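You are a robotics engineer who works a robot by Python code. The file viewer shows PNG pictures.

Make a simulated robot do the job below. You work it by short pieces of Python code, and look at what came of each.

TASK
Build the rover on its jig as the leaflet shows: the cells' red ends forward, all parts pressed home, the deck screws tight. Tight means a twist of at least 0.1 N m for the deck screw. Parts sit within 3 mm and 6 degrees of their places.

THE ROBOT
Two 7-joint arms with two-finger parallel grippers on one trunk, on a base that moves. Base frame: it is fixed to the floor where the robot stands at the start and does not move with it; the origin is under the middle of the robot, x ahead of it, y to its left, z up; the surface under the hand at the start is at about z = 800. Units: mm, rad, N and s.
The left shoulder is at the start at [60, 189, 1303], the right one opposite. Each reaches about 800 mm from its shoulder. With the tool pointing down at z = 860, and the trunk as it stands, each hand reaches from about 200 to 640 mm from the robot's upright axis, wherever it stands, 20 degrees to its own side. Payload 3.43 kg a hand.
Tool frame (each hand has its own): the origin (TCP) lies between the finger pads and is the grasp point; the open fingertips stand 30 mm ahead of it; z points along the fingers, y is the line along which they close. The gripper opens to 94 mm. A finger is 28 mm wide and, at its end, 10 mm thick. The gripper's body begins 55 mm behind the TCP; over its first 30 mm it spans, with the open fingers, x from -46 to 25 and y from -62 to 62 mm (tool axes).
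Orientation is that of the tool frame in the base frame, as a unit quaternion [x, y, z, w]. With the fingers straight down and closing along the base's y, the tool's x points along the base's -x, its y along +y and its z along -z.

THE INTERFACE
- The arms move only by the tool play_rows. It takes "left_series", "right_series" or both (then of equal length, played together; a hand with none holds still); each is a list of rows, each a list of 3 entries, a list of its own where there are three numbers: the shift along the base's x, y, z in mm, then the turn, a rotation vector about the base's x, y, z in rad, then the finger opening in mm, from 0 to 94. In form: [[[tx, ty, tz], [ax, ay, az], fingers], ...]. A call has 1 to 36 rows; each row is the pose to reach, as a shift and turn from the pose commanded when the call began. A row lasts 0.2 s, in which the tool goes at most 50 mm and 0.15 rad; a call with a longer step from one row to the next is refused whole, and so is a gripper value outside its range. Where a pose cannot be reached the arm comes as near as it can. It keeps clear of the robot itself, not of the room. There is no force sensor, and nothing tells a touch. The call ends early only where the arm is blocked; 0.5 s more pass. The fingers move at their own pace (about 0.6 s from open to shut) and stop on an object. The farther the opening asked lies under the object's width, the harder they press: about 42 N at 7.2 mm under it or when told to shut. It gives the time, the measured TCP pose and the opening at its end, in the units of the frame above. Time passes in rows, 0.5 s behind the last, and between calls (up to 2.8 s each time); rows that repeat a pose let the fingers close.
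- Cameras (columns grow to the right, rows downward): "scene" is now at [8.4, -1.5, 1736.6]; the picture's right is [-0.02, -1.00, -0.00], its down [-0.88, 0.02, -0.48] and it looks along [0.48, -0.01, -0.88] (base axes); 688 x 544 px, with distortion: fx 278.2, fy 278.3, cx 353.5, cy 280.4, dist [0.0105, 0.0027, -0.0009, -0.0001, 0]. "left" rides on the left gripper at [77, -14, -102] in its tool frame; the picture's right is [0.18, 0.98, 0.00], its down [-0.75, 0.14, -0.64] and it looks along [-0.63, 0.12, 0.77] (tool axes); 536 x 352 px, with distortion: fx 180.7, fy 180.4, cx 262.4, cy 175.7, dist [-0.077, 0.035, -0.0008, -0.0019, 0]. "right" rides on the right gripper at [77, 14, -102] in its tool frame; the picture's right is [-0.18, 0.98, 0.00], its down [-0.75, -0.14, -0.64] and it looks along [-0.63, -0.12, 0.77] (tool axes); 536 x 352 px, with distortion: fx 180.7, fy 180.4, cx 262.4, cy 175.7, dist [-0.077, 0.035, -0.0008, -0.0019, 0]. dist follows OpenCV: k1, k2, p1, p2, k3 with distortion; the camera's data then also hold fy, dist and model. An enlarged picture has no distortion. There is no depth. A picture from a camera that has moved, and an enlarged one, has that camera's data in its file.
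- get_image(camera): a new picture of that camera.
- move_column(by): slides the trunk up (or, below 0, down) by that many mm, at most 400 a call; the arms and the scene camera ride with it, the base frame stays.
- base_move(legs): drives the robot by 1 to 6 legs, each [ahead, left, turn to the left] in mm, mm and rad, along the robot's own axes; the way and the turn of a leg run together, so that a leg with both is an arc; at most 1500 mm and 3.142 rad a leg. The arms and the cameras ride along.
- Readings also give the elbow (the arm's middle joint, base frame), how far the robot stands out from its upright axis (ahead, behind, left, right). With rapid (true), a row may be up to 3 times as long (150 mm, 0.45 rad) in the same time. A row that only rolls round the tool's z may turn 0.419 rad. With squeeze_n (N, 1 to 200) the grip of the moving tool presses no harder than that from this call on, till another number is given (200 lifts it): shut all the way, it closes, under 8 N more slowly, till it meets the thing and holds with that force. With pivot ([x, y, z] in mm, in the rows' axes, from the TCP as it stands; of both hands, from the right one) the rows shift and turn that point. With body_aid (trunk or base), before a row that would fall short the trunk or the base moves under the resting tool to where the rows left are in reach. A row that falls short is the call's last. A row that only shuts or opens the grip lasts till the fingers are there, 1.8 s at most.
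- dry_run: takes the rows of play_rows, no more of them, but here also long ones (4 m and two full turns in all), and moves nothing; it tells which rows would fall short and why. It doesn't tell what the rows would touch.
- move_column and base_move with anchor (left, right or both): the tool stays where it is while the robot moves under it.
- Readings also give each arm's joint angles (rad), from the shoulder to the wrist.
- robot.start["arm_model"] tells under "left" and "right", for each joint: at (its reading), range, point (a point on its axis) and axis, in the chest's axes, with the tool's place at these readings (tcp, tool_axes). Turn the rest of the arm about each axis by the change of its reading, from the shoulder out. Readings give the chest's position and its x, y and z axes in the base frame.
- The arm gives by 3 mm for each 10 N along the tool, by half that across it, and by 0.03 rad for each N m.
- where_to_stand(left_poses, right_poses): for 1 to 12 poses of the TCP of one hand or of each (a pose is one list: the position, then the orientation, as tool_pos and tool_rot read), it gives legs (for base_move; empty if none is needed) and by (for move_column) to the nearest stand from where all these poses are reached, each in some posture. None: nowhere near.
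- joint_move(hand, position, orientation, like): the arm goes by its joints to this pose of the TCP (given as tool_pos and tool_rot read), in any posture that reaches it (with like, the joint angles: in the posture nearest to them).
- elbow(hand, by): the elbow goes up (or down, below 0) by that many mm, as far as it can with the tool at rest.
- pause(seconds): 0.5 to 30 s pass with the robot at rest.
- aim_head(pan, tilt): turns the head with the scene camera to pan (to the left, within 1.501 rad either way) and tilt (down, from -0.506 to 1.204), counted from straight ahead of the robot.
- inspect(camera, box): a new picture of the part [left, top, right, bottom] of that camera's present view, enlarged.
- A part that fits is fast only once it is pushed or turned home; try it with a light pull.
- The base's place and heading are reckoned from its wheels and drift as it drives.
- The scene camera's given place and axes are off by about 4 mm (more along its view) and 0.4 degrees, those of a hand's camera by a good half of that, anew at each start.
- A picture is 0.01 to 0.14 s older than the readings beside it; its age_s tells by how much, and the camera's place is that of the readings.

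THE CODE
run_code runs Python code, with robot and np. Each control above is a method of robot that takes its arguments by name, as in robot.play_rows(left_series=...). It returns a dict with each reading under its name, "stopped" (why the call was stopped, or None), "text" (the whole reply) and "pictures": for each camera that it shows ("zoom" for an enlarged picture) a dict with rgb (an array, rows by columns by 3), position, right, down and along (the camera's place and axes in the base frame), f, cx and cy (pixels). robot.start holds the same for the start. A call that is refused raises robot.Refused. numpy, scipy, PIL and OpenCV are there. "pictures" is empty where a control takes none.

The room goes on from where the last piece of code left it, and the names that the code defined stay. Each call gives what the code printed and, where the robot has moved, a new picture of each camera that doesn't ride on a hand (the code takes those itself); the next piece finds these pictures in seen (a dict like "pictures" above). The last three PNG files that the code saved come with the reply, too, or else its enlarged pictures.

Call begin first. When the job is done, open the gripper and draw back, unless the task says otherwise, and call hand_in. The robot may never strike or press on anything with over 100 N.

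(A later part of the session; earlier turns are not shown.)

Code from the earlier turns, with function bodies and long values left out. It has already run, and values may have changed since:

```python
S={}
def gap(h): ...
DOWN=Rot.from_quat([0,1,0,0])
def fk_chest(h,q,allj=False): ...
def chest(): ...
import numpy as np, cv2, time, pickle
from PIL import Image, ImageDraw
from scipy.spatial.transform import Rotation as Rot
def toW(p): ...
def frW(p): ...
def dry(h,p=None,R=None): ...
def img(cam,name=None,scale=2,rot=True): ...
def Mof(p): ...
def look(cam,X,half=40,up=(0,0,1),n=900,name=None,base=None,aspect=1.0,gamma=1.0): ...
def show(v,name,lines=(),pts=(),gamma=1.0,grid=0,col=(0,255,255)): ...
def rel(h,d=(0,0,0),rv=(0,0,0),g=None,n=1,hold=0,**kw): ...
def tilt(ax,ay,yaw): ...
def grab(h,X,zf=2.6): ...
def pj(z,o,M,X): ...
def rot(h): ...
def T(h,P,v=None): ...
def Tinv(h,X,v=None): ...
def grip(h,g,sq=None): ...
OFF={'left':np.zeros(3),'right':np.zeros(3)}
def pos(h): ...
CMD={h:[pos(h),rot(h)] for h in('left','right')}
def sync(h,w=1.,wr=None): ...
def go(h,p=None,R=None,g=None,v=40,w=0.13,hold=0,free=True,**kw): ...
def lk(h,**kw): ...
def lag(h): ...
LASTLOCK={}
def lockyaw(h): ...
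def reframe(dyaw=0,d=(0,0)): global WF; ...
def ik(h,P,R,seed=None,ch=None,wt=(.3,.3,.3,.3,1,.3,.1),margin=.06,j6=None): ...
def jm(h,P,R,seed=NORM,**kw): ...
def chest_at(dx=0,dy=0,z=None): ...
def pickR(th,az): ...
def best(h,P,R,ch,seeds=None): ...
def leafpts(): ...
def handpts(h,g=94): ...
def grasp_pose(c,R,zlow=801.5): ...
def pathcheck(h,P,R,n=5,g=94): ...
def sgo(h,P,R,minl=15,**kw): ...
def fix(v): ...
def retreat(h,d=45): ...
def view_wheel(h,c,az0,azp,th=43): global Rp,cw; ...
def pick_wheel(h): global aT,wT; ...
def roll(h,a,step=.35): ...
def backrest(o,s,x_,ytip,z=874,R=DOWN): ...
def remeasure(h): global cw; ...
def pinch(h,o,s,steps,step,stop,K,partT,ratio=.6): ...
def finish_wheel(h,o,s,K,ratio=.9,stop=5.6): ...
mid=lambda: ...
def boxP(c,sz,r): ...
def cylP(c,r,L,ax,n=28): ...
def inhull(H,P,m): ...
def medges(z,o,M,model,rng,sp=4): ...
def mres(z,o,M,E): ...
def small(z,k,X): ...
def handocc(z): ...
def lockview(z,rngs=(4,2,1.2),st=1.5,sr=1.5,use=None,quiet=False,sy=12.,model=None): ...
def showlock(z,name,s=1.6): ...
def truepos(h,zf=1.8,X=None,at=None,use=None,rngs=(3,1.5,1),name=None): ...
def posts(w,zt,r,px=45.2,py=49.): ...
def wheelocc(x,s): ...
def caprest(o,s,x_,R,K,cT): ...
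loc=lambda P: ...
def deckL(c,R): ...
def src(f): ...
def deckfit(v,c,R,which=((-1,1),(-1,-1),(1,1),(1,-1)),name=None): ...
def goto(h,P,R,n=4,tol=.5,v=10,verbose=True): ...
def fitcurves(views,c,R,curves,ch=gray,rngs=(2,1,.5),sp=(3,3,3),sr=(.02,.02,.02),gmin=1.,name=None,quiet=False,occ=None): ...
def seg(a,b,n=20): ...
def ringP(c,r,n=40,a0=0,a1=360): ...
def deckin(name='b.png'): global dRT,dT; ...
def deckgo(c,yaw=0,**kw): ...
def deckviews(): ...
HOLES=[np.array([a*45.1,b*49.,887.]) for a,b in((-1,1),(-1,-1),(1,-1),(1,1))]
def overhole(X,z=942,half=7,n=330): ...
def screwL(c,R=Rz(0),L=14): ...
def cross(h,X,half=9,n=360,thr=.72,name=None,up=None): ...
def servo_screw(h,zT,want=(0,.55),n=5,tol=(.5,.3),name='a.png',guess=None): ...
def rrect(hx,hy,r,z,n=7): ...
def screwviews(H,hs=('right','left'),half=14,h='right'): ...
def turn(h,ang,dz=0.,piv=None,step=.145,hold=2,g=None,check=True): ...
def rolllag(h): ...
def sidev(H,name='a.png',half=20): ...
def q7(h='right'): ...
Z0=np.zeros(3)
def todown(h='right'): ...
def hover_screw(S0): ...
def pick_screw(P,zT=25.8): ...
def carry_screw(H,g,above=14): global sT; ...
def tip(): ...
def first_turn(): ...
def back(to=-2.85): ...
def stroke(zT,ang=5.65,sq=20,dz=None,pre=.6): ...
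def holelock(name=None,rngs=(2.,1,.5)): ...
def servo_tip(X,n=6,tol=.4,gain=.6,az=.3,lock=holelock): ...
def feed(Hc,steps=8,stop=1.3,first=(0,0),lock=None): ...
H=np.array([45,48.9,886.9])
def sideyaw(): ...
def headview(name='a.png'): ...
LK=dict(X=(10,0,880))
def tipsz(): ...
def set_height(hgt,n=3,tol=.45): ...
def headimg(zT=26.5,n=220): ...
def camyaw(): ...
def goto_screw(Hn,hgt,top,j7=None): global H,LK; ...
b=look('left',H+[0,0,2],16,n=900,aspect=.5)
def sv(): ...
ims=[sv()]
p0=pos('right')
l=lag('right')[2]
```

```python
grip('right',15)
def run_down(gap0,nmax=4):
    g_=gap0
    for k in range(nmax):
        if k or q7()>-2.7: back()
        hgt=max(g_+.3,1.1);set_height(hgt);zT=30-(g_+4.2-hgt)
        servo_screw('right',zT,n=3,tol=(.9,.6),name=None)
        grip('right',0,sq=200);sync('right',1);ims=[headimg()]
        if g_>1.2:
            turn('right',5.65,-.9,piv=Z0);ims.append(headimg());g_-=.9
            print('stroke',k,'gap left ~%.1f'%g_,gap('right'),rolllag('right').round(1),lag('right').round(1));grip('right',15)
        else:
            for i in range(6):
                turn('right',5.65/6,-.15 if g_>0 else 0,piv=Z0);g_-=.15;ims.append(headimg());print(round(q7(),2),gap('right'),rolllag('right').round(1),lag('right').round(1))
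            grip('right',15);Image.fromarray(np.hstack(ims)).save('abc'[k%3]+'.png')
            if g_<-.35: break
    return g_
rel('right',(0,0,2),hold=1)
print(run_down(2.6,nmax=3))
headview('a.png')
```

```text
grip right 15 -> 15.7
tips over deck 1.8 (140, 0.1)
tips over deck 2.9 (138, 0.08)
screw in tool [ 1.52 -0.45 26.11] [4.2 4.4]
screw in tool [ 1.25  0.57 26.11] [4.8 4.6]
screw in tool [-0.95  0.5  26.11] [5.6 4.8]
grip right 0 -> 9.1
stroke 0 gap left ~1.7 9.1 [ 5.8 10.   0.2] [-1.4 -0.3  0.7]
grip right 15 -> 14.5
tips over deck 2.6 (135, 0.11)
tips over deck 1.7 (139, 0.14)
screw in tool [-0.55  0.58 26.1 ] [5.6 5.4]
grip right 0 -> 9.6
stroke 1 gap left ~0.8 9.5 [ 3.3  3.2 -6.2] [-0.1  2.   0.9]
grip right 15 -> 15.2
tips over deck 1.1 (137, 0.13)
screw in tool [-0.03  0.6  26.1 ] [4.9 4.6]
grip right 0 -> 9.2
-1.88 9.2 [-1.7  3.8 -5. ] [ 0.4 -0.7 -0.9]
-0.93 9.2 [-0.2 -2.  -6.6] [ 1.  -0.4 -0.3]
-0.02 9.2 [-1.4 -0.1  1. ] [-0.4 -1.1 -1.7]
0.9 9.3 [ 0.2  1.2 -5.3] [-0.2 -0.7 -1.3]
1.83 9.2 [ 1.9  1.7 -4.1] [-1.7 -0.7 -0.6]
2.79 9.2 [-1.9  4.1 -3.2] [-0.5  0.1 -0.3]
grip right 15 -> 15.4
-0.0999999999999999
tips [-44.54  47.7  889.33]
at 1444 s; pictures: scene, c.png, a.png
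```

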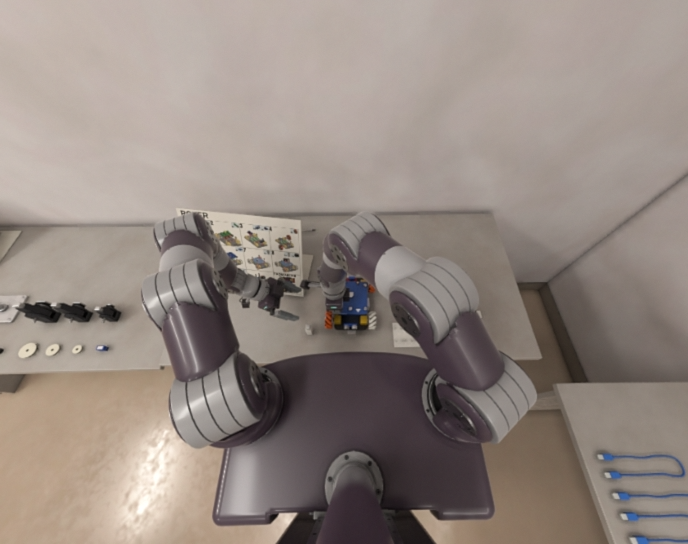

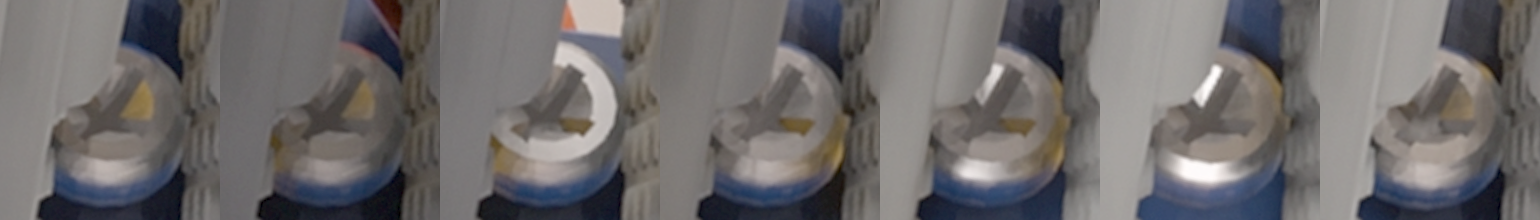

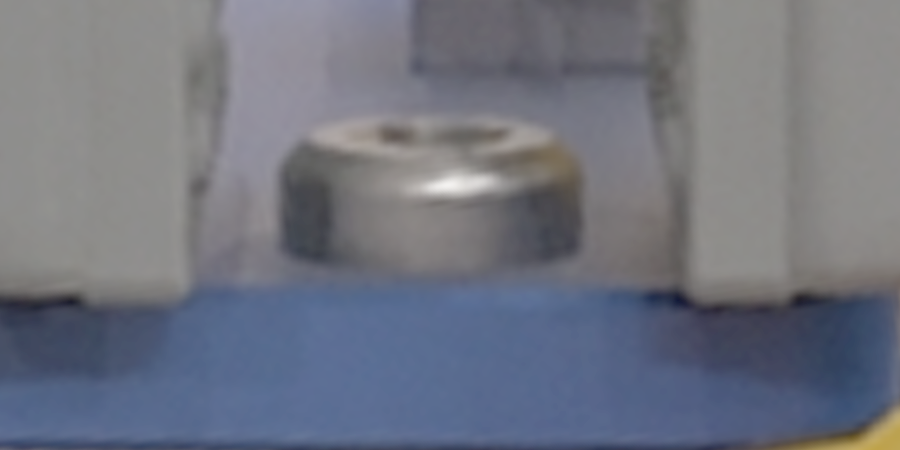

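```python
def final_stroke(n=10,a=.42,name='a.png',hgt=1.1):
    if q7()>-2.7: back()
    set_height(hgt);servo_screw('right',30-4.2+hgt,n=3,tol=(.8,.5),name=None)
    grip('right',0,sq=200);sync('right',1);ims=[headimg(n=200)];L=[]
    for i in range(n):
        turn('right',a,0,piv=Z0,hold=1);ims.append(headimg(n=200));L.append(round(rolllag('right')[2],1))
    print('roll lag',L,gap('right'),lag('right').round(1));grip('right',15);rel('right',(0,0,0),hold=2);print('released',rolllag('right').round(1))
    ims+=[ims[0]*0]*(-len(ims)%6);Image.fromarray(np.vstack([np.hstack(ims[i:i+6]) for i in range(0,len(ims),6)])).save(name)
final_stroke(11)
```

```text
tips over deck 0.5 (140, 0.13)
tips over deck 0.4 (142, 0.1)
tips over deck 0.6 (141, 0.1)
screw in tool [-0.52  1.48 26.9 ] [5.8 5.5]
screw in tool [ 0.04  0.71 26.9 ] [5.6 5.4]
grip right 0 -> 9.2
roll lag [np.float64(-1.6), np.float64(2.0), np.float64(-0.7), np.float64(0.2), np.float64(3.3), np.float64(7.6), np.float64(-2.2), np.float64(5.0), np.float64(-0.7), np.float64(2.9), np.float64(-4.9)] 9.2 [-0.9 -3.  -1.5]
grip right 15 -> 15.1
released [ 1.   2.3 -2.3]
at 1469 s; pictures: scene, a.png
```

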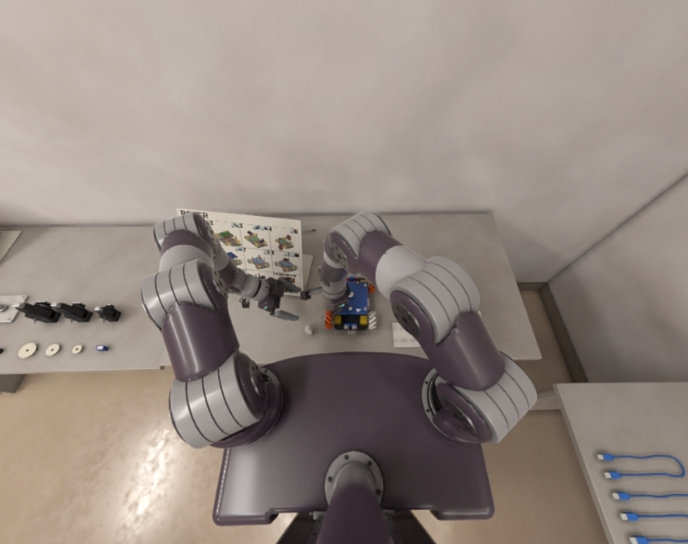

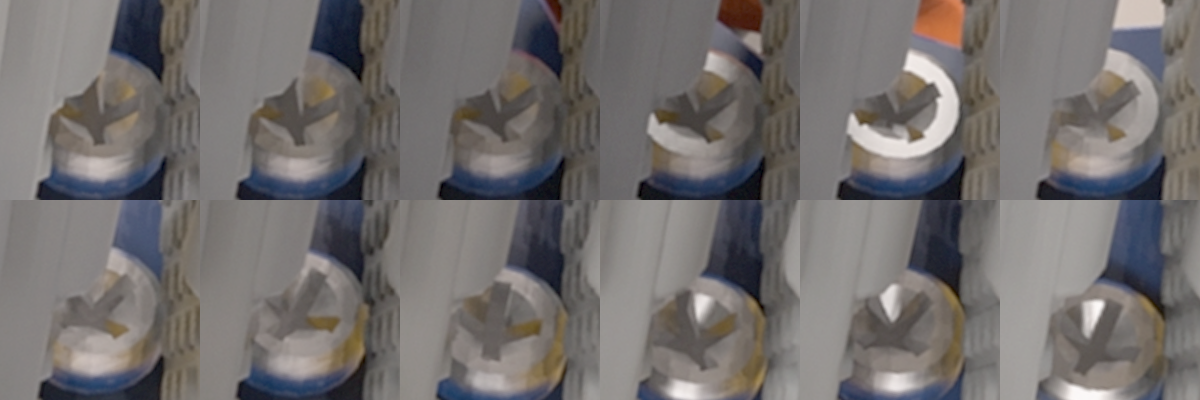

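```python
rel('right',(0,0,30),n=3);todown()
goto_screw([45,-48.9,886.9],2.8,6.7,j7=-2.8)
print(run_down(2.5,nmax=3))
rel('right',(0,0,.8),hold=1)
headview('a.png')
```

```text
roll -1.14
screw in tool [-0.04 -0.1  33.19] OFF [ 2.6  3.3 -0.4]
screw in tool [-1.18  0.7  33.19]
tips over deck 3.4 (84, 0.38)
tips over deck 2.5 (92, 0.37)
tips over deck 2.4 (95, 0.39)
screw in tool [ 0.35 -0.76 26.1 ] [6.3 5.4]
screw in tool [-0.22  1.17 26.1 ] [6.4 4.3]
screw in tool [-0.18  1.18 26.1 ] [6.4 4.4]
grip right 0 -> 9.2
stroke 0 gap left ~1.6 9.2 [  5.4  -1.1 -10.6] [-0.  -0.5 -0.1]
grip right 15 -> 15.5
tips over deck 2.0 (107, 0.43)
screw in tool [ 0.5  1.  26.1] [5.9 5.4]
grip right 0 -> 9.2
stroke 1 gap left ~0.7 9.2 [ 0.3  0.6 -1.4] [-0.2  0.8  0.3]
grip right 15 -> 15.2
tips over deck 1.1 (104, 0.38)
screw in tool [-0.75  0.22 26.2 ] [5.8 4.4]
grip right 0 -> 9.3
-1.9 9.3 [-0.1 -8.1 -6.6] [ 0.2 -0.5  0.8]
-0.97 9.3 [ 0.7 -2.1 -4.2] [-0.8 -1.2  0.6]
-0.02 9.3 [-4.1  3.5 -6.1] [-2.1  0.1 -0.2]
0.92 9.3 [-0.5  8.1 -8.5] [-0.8 -0.2  2.1]
1.86 9.2 [-1.   4.7 -5.3] [0.4 1.1 2. ]
2.81 9.5 [ 1.3  1.5 -7.8] [1.1 1.1 1.2]
grip right 15 -> 14.9
-0.19999999999999998
tips [ 45.54 -48.67 888.2 ]
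at 1537 s; pictures: scene, b.png, c.png, a.png
```

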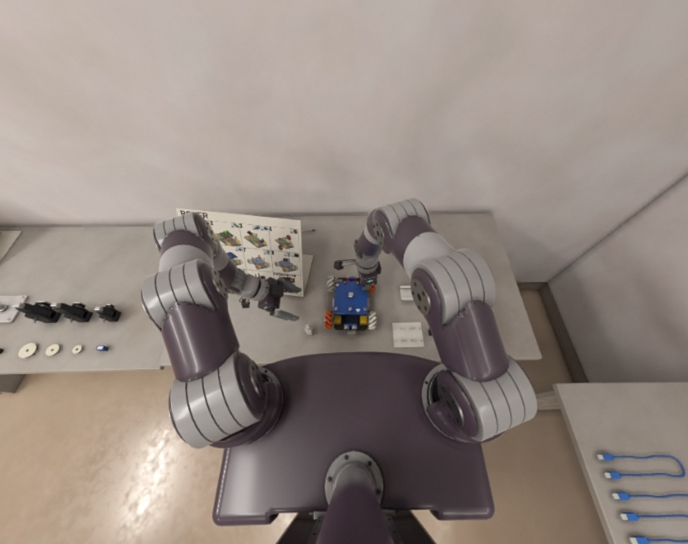

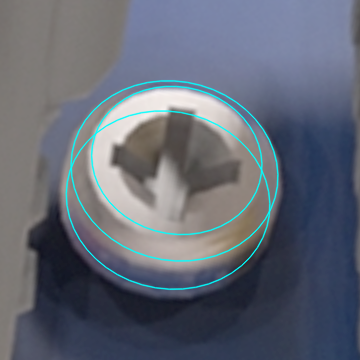

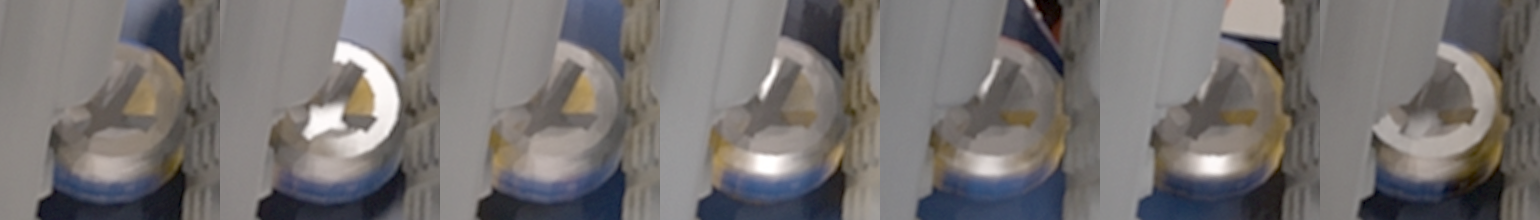

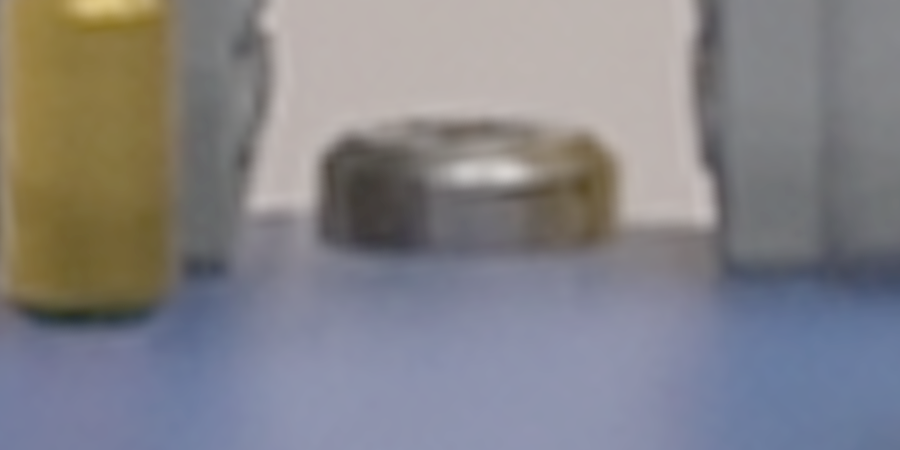

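```python
final_stroke(8,name='a.png')
rel('right',(0,0,30),n=3);todown()
goto_screw([-45,-48.9,886.9],2.8,6.7,j7=-2.8)
```

```text
tips over deck 1.8 (105, 0.42)
tips over deck 1.0 (107, 0.44)
screw in tool [ 0.93  0.52 26.9 ] [6.2 5.5]
screw in tool [ 0.91  0.52 26.9 ] [6.2 5.4]
screw in tool [ 0.79  0.44 26.9 ] [6.2 5.4]
grip right 0 -> 9.5
roll lag [np.float64(0.7), np.float64(1.8), np.float64(-2.0), np.float64(2.6), np.float64(-0.6), np.float64(-3.6), np.float64(-5.2), np.float64(-3.8)] 8.9 [ 2.2 -1.5  1.7]
grip right 15 -> 14.7
released [-4.8  4.6 -3.5]
roll -0.16
screw in tool [ 2.22 -0.21 32.77] OFF [ 2.2 -1.9 -1.7]
screw in tool [ 0.69  1.45 32.78]
tips over deck 1.9 (150, 0.11)
tips over deck 2.5 (152, 0.1)
at 1566 s; pictures: scene, a.png, b.png
```

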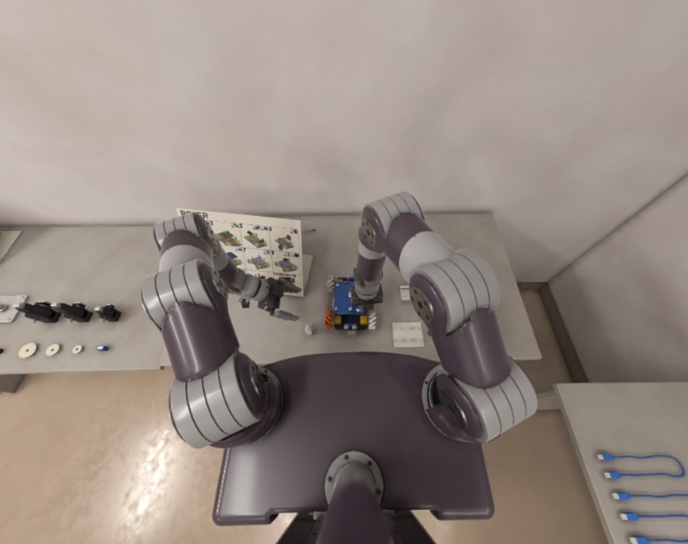

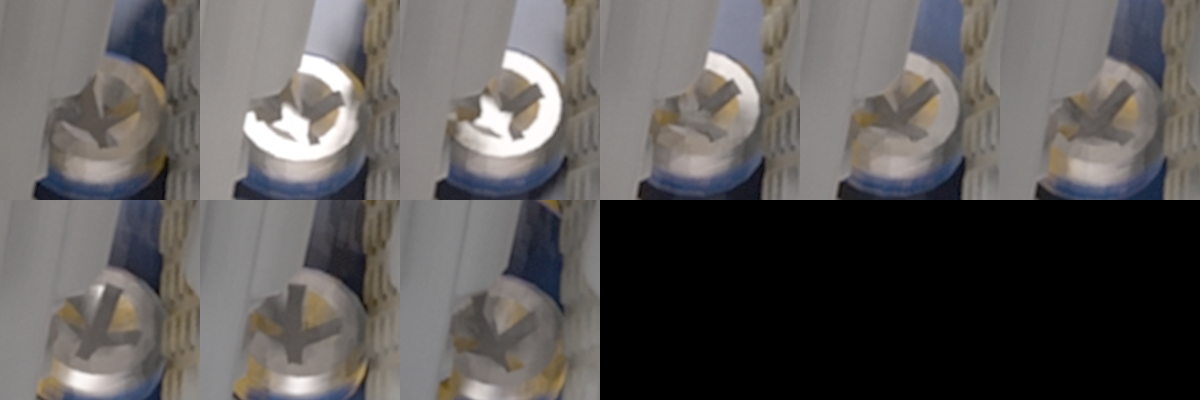

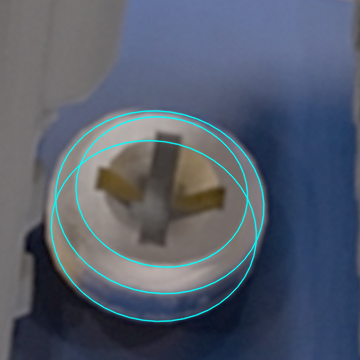

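```python
print(run_down(2.5,nmax=3))
rel('right',(0,0,.8),hold=1)
final_stroke(8,name='a.png')
rel('right',(0,0,40),n=3);todown()
```

```text
tips over deck 2.5 (152, 0.1)
screw in tool [-0.73  0.2  26.1 ] [6.4 5.4]
grip right 0 -> 9.4
stroke 0 gap left ~1.6 9.0 [-5.5  2.3  0.8] [-0.5 -0.1 -0.8]
grip right 15 -> 15.0
tips over deck 2.6 (150, 0.1)
tips over deck 1.9 (151, 0.12)
screw in tool [-0.28  2.01 26.1 ] [5.9 5.4]
screw in tool [ 0.07  0.89 26.1 ] [5.9 5.4]
grip right 0 -> 8.7
stroke 1 gap left ~0.7 8.6 [-2.  -1.3 -6. ] [-0.6 -0.3 -0. ]
grip right 15 -> 15.1
tips over deck 1.0 (152, 0.14)
screw in tool [ 0.77  1.15 26.21] [5.7 5. ]
screw in tool [ 0.08  0.82 26.21] [5.7 5. ]
grip right 0 -> 9.4
-1.86 8.5 [-1.4 -1.5  2.6] [-0.3 -1.1 -0.5]
-0.99 8.5 [-1.7  1.7  7.7] [-1.   0.8 -1.6]
-0.06 8.5 [-5.1  3.5 -2.5] [-1.8 -0.9 -2. ]
0.84 8.4 [-4.3  5.1  0.3] [-1.1  0.3 -0.4]
1.84 8.4 [-4.2  3.   3.8] [-0.5  0.9 -0.4]
2.8 8.4 [2.3 1.3 3.4] [-0.5  0.5 -1.2]
grip right 15 -> 15.2
-0.19999999999999998
tips over deck 2.3 (158, 0.11)
tips over deck 1.2 (158, 0.12)
screw in tool [ 0.74  0.7  26.9 ] [6.2 5.4]
grip right 0 -> 8.9
roll lag [np.float64(2.1), np.float64(0.9), np.float64(5.7), np.float64(4.1), np.float64(6.1), np.float64(0.9), np.float64(7.4), np.float64(0.5)] 9.0 [ 1.5 -0.1 -0.5]
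grip right 15 -> 15.4
released [-1.1  4.5  1.5]
roll -0.06
at 1644 s; pictures: scene, c.png, a.png
```

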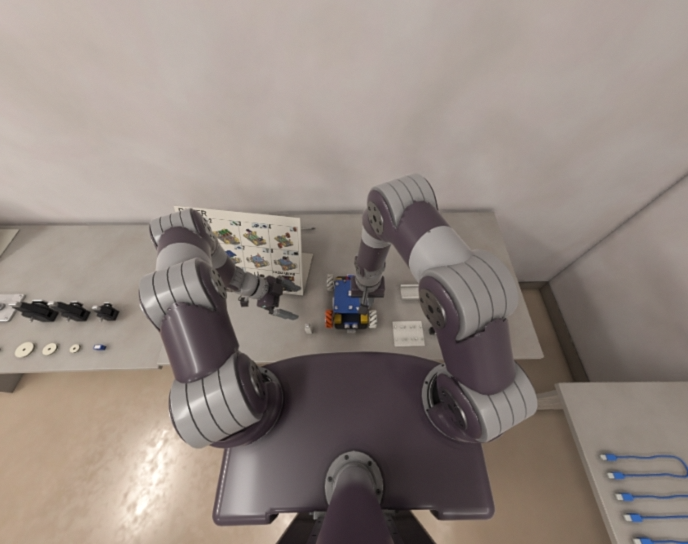

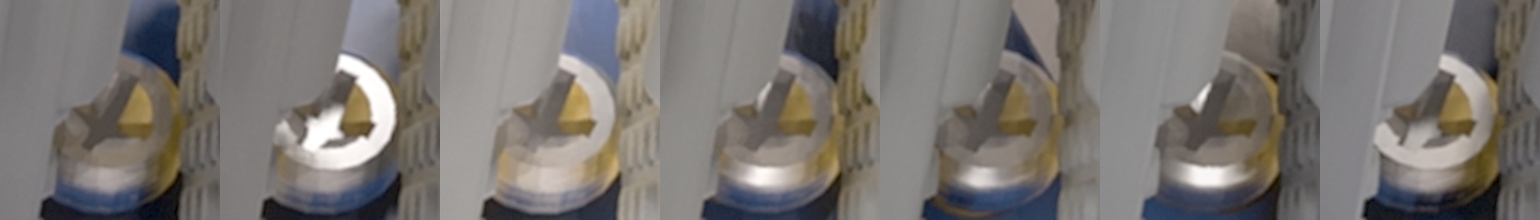

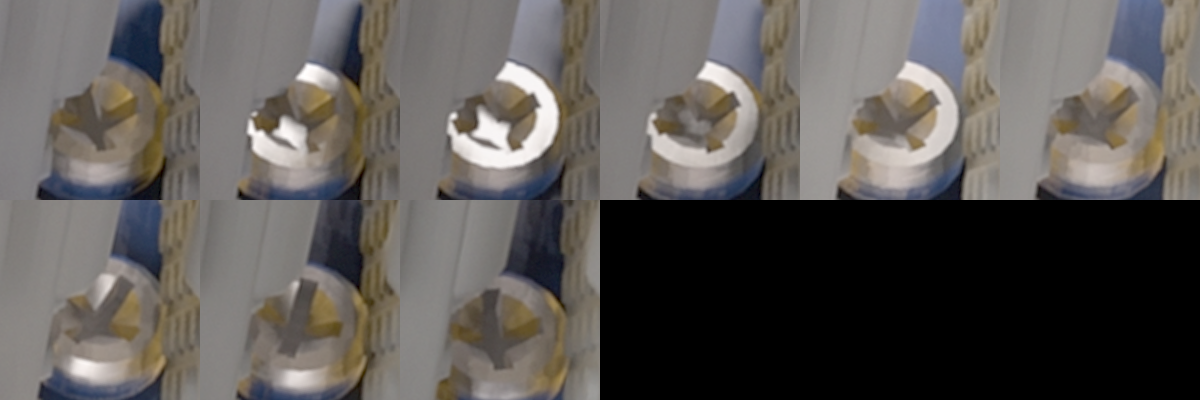

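```python
def screwpics(name='a.png',h='right'):
    go(h,[60,-10,985],DOWN,g=60,v=30,hold=5)
    lk(h,rngs=(6,3,1.5,1),X=(0,0,880),name='b.png');print(OFF[h].round(1),lockyaw(h).round(1))
    out=[];vs=[]
    for X in HOLES:
        z=LASTLOCK[h];Xb=X+[0,0,4.1]
        d=Mof(z).T@(Xb-z['position']);M0=z['M0'] if 'M0' in z else None
        v=look(h,Rot.from_rotvec([0,0,-lockyaw(h)[2]/1e3]).apply(Xb-pos(h))+pos(h),12,up=(1,0,0),n=480);fix(v);vs.append(v)
        g=np.linspace(-7,7,330);yy,xx=np.meshgrid(-g,-g);P=np.stack([xx+Xb[0],yy+Xb[1],0*xx+Xb[2]],-1).reshape(-1,3)
        uv=pj(v,v['position'],Mof(v),P)[0].reshape(330,330,2).astype(np.float32)
        im=cv2.remap(v['rgb'],uv[...,0],uv[...,1],cv2.INTER_CUBIC);out.append((255*(im/255.)**.6).astype(np.uint8))
    a=np.hstack(out);Image.fromarray(a).save(name);return a
crossA=screwpics()
```

```text
[ 1.   1.6 -1.1] [ 0.3  0.1 26.2]
at 1646 s; pictures: scene, b.png, a.png
```

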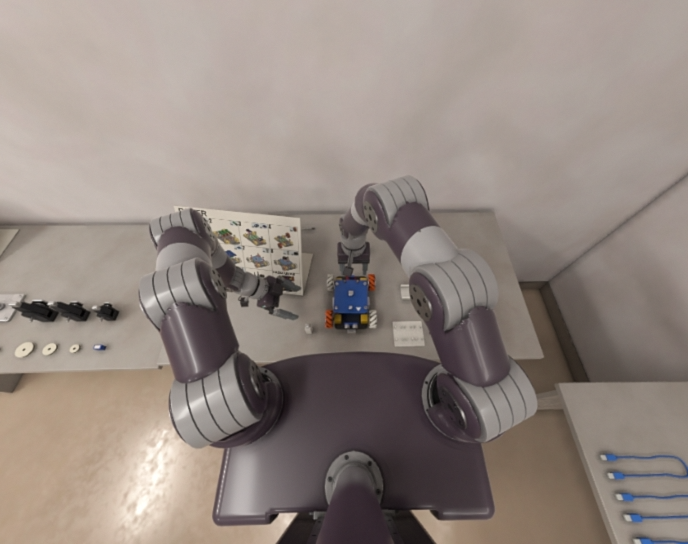

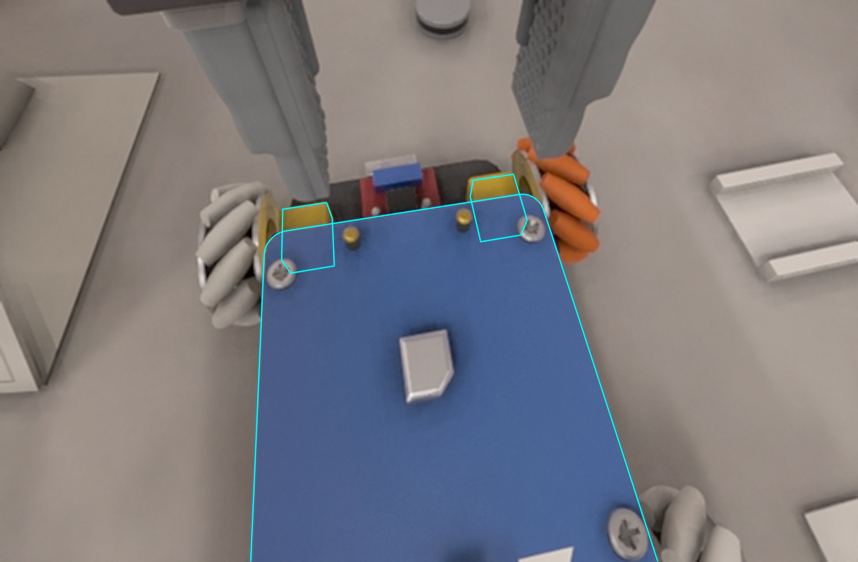

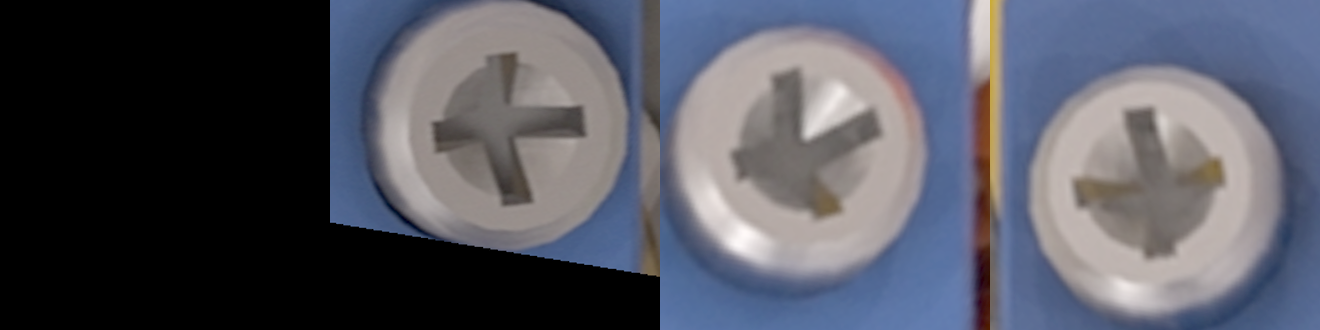

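```python
s_=src(screwpics).replace('[60,-10,985]','[5,-10,990]');exec(s_)
crossA=screwpics()
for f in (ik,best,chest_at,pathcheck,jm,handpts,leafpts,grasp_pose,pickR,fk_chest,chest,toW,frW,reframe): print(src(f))
```

```text
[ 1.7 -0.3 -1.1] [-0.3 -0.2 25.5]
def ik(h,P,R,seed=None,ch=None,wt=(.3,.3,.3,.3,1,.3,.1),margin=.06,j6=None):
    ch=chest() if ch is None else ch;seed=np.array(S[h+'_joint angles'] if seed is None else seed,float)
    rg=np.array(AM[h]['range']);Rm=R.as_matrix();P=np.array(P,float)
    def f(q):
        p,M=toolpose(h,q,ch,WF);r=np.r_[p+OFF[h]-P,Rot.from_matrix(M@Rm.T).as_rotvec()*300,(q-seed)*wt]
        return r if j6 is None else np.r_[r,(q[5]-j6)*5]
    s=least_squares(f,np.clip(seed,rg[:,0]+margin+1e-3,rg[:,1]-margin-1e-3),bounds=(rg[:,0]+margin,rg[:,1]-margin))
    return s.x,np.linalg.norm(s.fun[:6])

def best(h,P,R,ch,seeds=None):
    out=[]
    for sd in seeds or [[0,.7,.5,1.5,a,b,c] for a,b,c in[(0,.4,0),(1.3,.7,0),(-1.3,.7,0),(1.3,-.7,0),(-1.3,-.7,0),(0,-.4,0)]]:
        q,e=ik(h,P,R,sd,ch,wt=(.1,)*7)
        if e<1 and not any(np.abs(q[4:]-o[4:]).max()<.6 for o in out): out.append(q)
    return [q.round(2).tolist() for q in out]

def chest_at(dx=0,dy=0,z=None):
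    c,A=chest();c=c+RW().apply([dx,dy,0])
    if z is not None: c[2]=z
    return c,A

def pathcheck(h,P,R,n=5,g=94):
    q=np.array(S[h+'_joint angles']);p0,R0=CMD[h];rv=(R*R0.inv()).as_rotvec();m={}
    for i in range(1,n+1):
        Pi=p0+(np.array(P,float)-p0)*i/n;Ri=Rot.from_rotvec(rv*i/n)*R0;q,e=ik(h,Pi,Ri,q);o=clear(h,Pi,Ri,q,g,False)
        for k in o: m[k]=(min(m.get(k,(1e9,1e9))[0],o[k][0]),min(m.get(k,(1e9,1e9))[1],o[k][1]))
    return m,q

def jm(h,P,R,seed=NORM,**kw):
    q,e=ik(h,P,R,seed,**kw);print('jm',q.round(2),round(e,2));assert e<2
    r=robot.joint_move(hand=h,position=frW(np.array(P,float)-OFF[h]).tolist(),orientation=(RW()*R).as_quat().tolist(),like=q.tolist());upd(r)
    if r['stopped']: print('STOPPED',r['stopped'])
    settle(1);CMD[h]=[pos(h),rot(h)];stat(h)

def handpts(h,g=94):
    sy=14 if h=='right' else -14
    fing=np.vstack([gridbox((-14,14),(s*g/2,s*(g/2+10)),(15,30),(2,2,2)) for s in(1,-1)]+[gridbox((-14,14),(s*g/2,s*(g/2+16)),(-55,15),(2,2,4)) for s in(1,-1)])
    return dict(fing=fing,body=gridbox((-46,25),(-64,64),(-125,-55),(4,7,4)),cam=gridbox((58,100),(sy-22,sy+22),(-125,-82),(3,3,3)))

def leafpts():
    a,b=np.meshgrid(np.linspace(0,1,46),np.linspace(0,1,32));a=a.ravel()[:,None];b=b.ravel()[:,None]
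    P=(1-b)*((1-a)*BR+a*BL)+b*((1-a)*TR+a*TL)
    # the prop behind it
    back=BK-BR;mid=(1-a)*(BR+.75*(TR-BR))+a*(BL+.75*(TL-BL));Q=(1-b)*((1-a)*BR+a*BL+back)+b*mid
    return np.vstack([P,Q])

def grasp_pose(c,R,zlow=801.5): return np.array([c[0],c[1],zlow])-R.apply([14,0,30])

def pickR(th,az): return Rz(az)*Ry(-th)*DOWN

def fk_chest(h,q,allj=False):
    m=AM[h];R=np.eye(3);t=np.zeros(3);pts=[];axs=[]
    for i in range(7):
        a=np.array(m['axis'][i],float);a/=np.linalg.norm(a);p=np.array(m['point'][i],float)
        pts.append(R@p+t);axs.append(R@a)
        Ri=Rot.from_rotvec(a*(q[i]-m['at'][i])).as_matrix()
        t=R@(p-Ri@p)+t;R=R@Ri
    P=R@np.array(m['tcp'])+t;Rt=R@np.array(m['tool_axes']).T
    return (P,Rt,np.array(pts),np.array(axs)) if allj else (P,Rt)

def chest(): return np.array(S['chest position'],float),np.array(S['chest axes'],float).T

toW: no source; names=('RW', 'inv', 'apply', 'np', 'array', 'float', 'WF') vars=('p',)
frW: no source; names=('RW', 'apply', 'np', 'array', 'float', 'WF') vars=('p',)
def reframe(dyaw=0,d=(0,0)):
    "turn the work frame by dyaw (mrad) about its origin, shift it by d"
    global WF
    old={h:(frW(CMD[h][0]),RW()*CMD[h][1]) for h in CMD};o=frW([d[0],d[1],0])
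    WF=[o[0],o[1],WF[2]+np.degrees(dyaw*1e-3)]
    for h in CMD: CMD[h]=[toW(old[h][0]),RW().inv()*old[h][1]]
at 1647 s; pictures: scene, b.png, a.png
```

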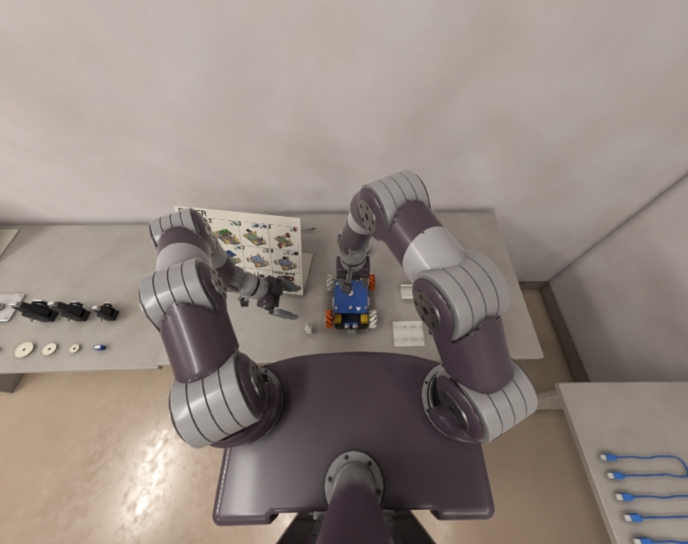

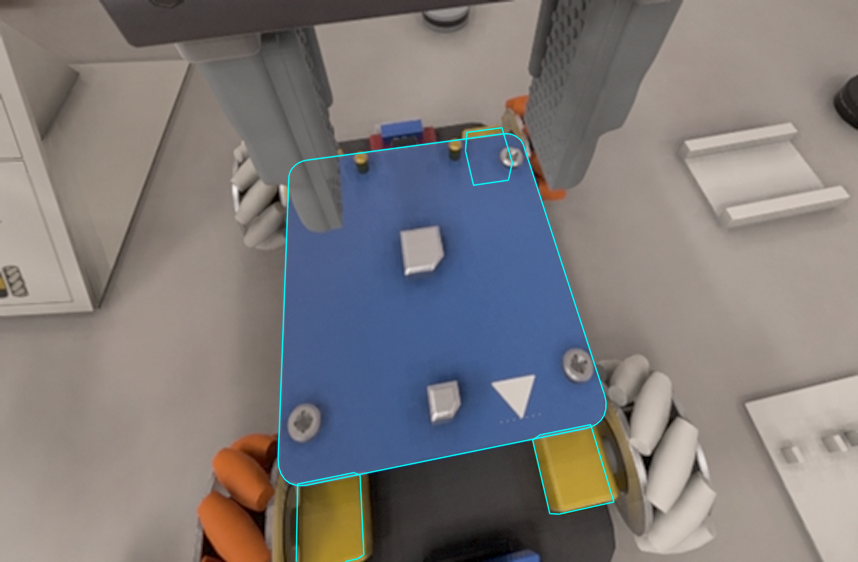

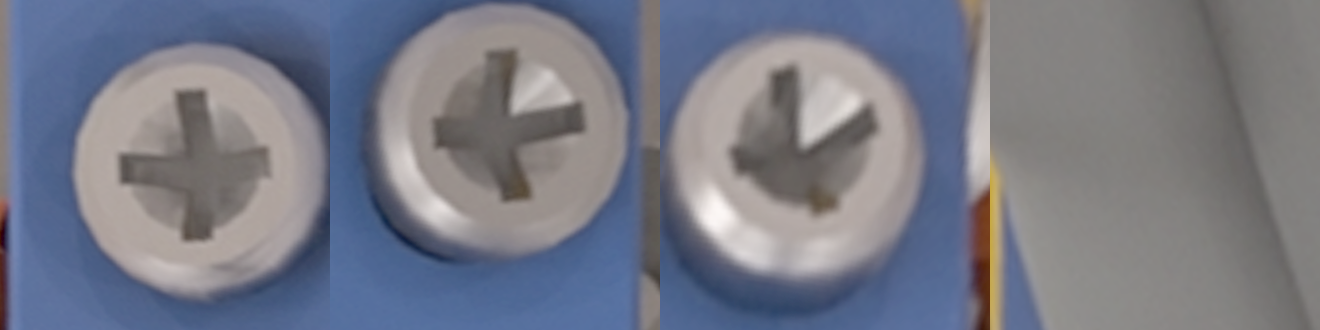

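```python
sgo('left',[-60,230,1000],tilt(-42,0,-90),v=30)
go('right',[-130,-200,1000],DOWN,v=40)
R=pickR(40,110)
print(dry('right',[-170,-300,930],R))
go('right',[-170,-300,930],R,v=30,hold=4)
img('right','a.png');print(S['right_joint angles'],S['stands out'])
```

```text
every row is in reach
[0.771, 1.206, 0.103, 1.868, -2.663, -0.674, -0.028] [429.0, 248.0, 424.0, 490.0]
at 1655 s; pictures: scene, a.png
```

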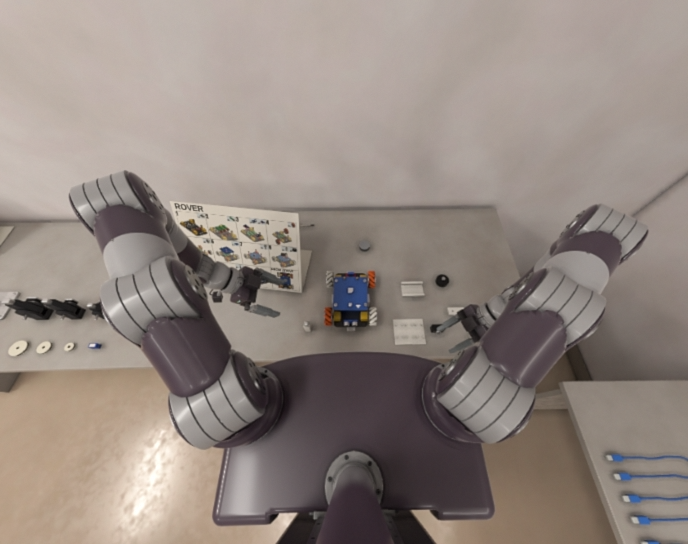

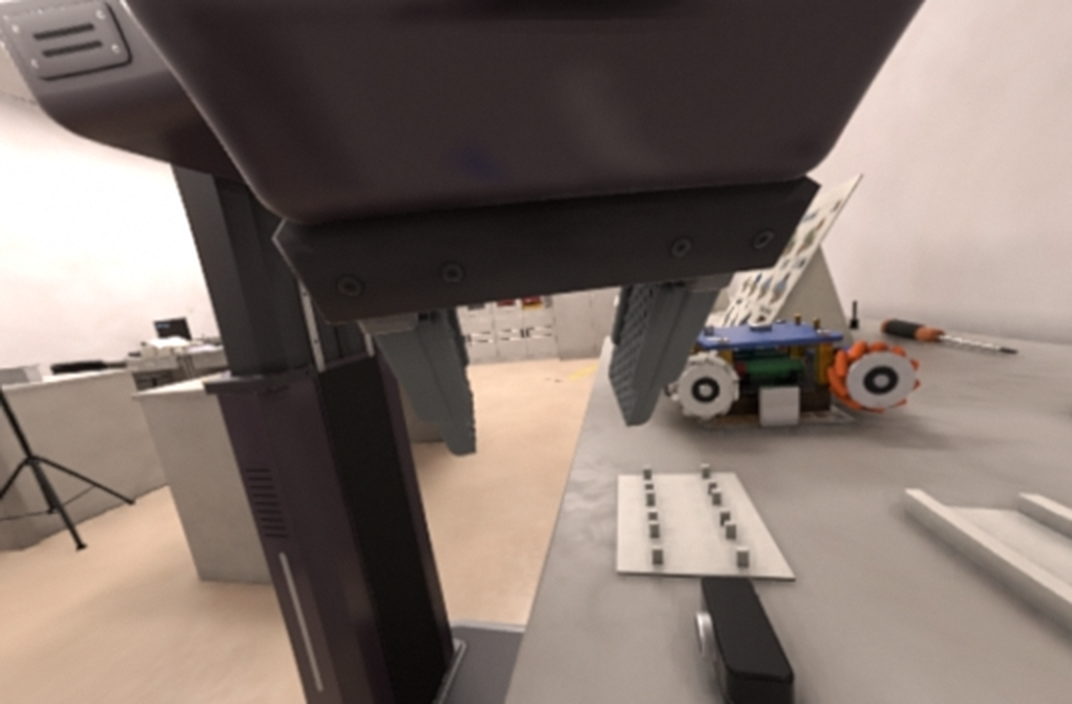

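```python
v=grab('right') if False else None
p=robot.get_image(camera='right');print(type(p),list(p.keys())[:5])
v=look('right',(-380,-3,760),330,n=1100);show(v,'a.png',gamma=.5,lines=[np.array([[x,y,700],[x,y,830]]) for x in(-500,-450,-400) for y in(-60,)]+[(np.array([[x,-300,800],[x,300,800]]),(255,0,0)) for x in (-200,-180)])
R2=pickR(45,70)
for P in ([-300,-330,930],[-300,-330,760]): print(dry('right',P,R2))
```

```text
<class 'dict'> ['stopped', 'text', 'taken', 'pictures']
every row is in reach
every row is in reach
at 1655 s; pictures: scene, a.png
```

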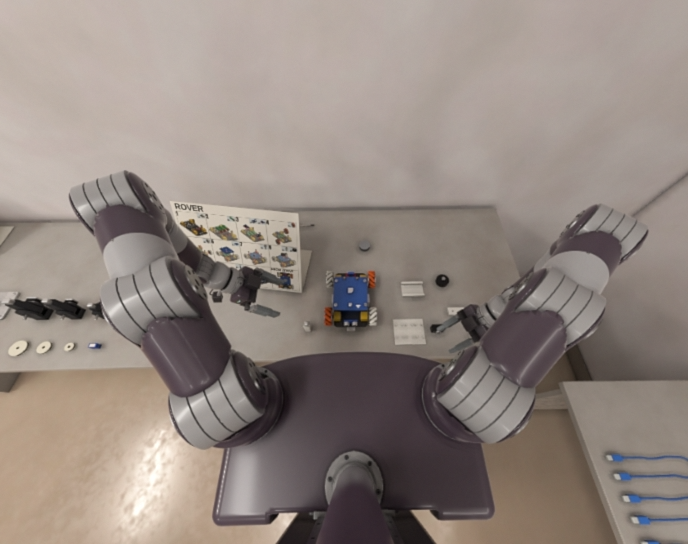

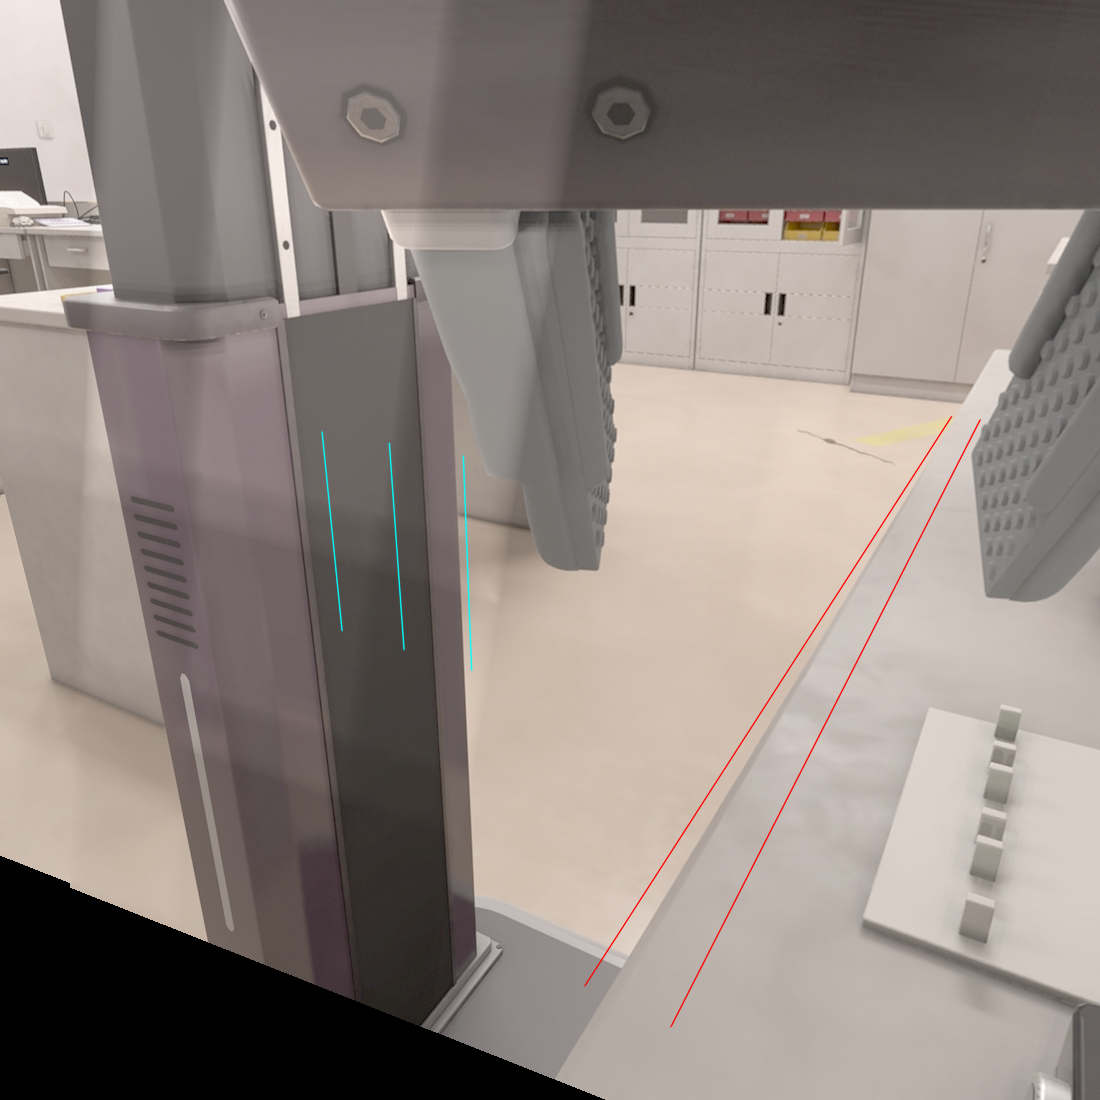

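```python
go('right',[-300,-320,930],R2,g=30,v=30)
R3=pickR(30,55)
print(dry('right',[-310,-300,710],R3))
go('right',[-310,-300,720],R3,v=25,hold=3)
img('right','a.png');print(S['right_joint angles'],S['chest position'])
```

```text
every row is in reach
[1.606, 1.614, 0.607, 1.309, -1.784, -0.283, -0.829] [73.1, -126.0, 1296.1]
at 1659 s; pictures: scene, a.png
```

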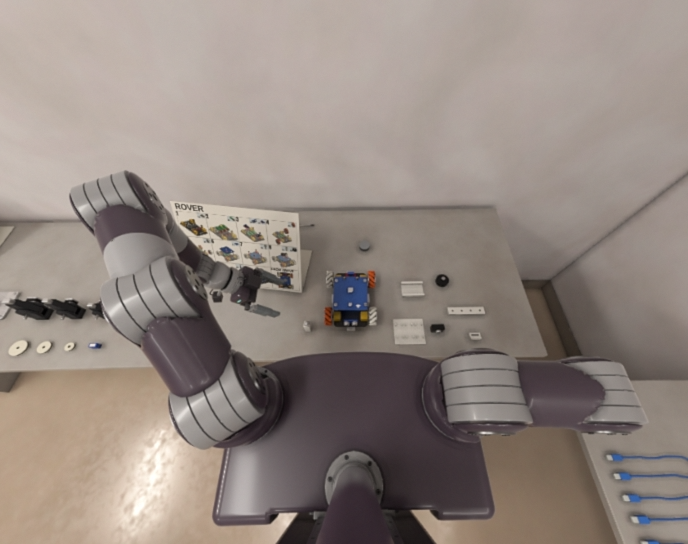

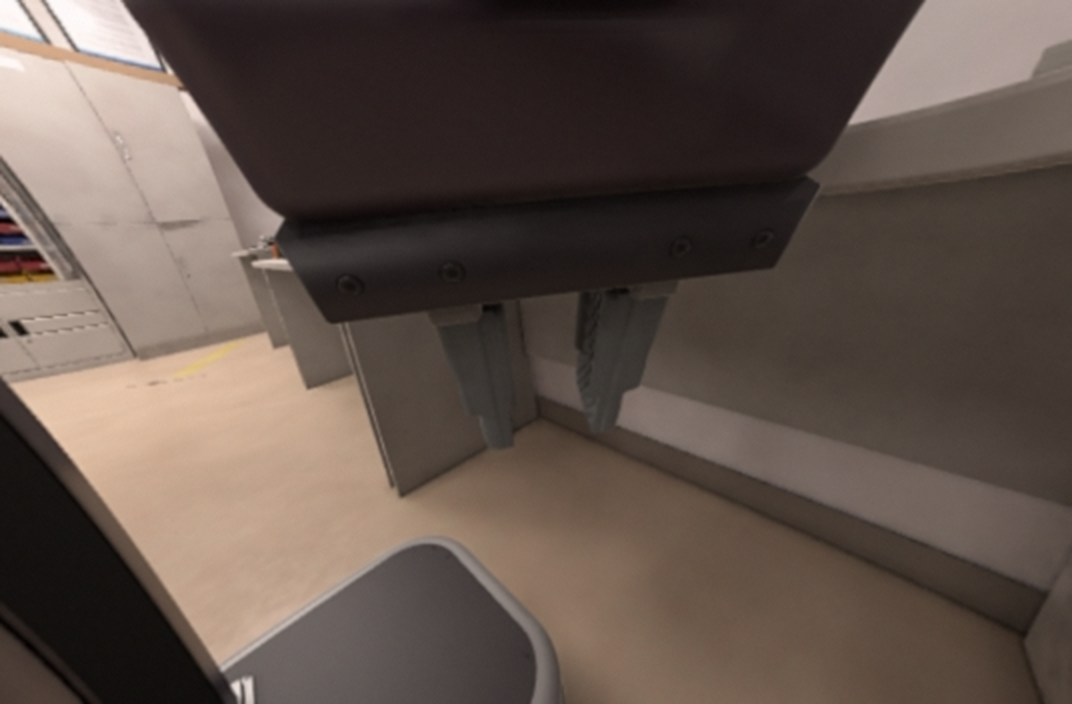

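```python
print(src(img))
v=look('right',(0,400,100),800,n=1200);show(v,'a.png',gamma=.5)
vU=v
go('right',[-300,-320,940],R2,v=30)
go('right',[-150,-230,1000],DOWN,v=30,hold=2);print(S['right_joint angles'])
```

```text
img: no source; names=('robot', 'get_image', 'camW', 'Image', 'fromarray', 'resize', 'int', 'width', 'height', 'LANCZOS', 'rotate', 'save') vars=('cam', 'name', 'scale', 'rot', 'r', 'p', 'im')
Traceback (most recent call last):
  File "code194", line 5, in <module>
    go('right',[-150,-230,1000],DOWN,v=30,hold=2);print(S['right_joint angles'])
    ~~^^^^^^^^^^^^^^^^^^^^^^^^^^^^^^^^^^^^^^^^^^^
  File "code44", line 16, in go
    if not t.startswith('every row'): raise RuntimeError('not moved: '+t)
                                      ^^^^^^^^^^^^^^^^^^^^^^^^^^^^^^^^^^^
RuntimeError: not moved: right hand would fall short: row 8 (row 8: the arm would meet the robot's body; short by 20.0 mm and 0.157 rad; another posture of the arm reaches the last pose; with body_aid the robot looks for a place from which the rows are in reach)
at 1661 s; pictures: scene, a.png
```

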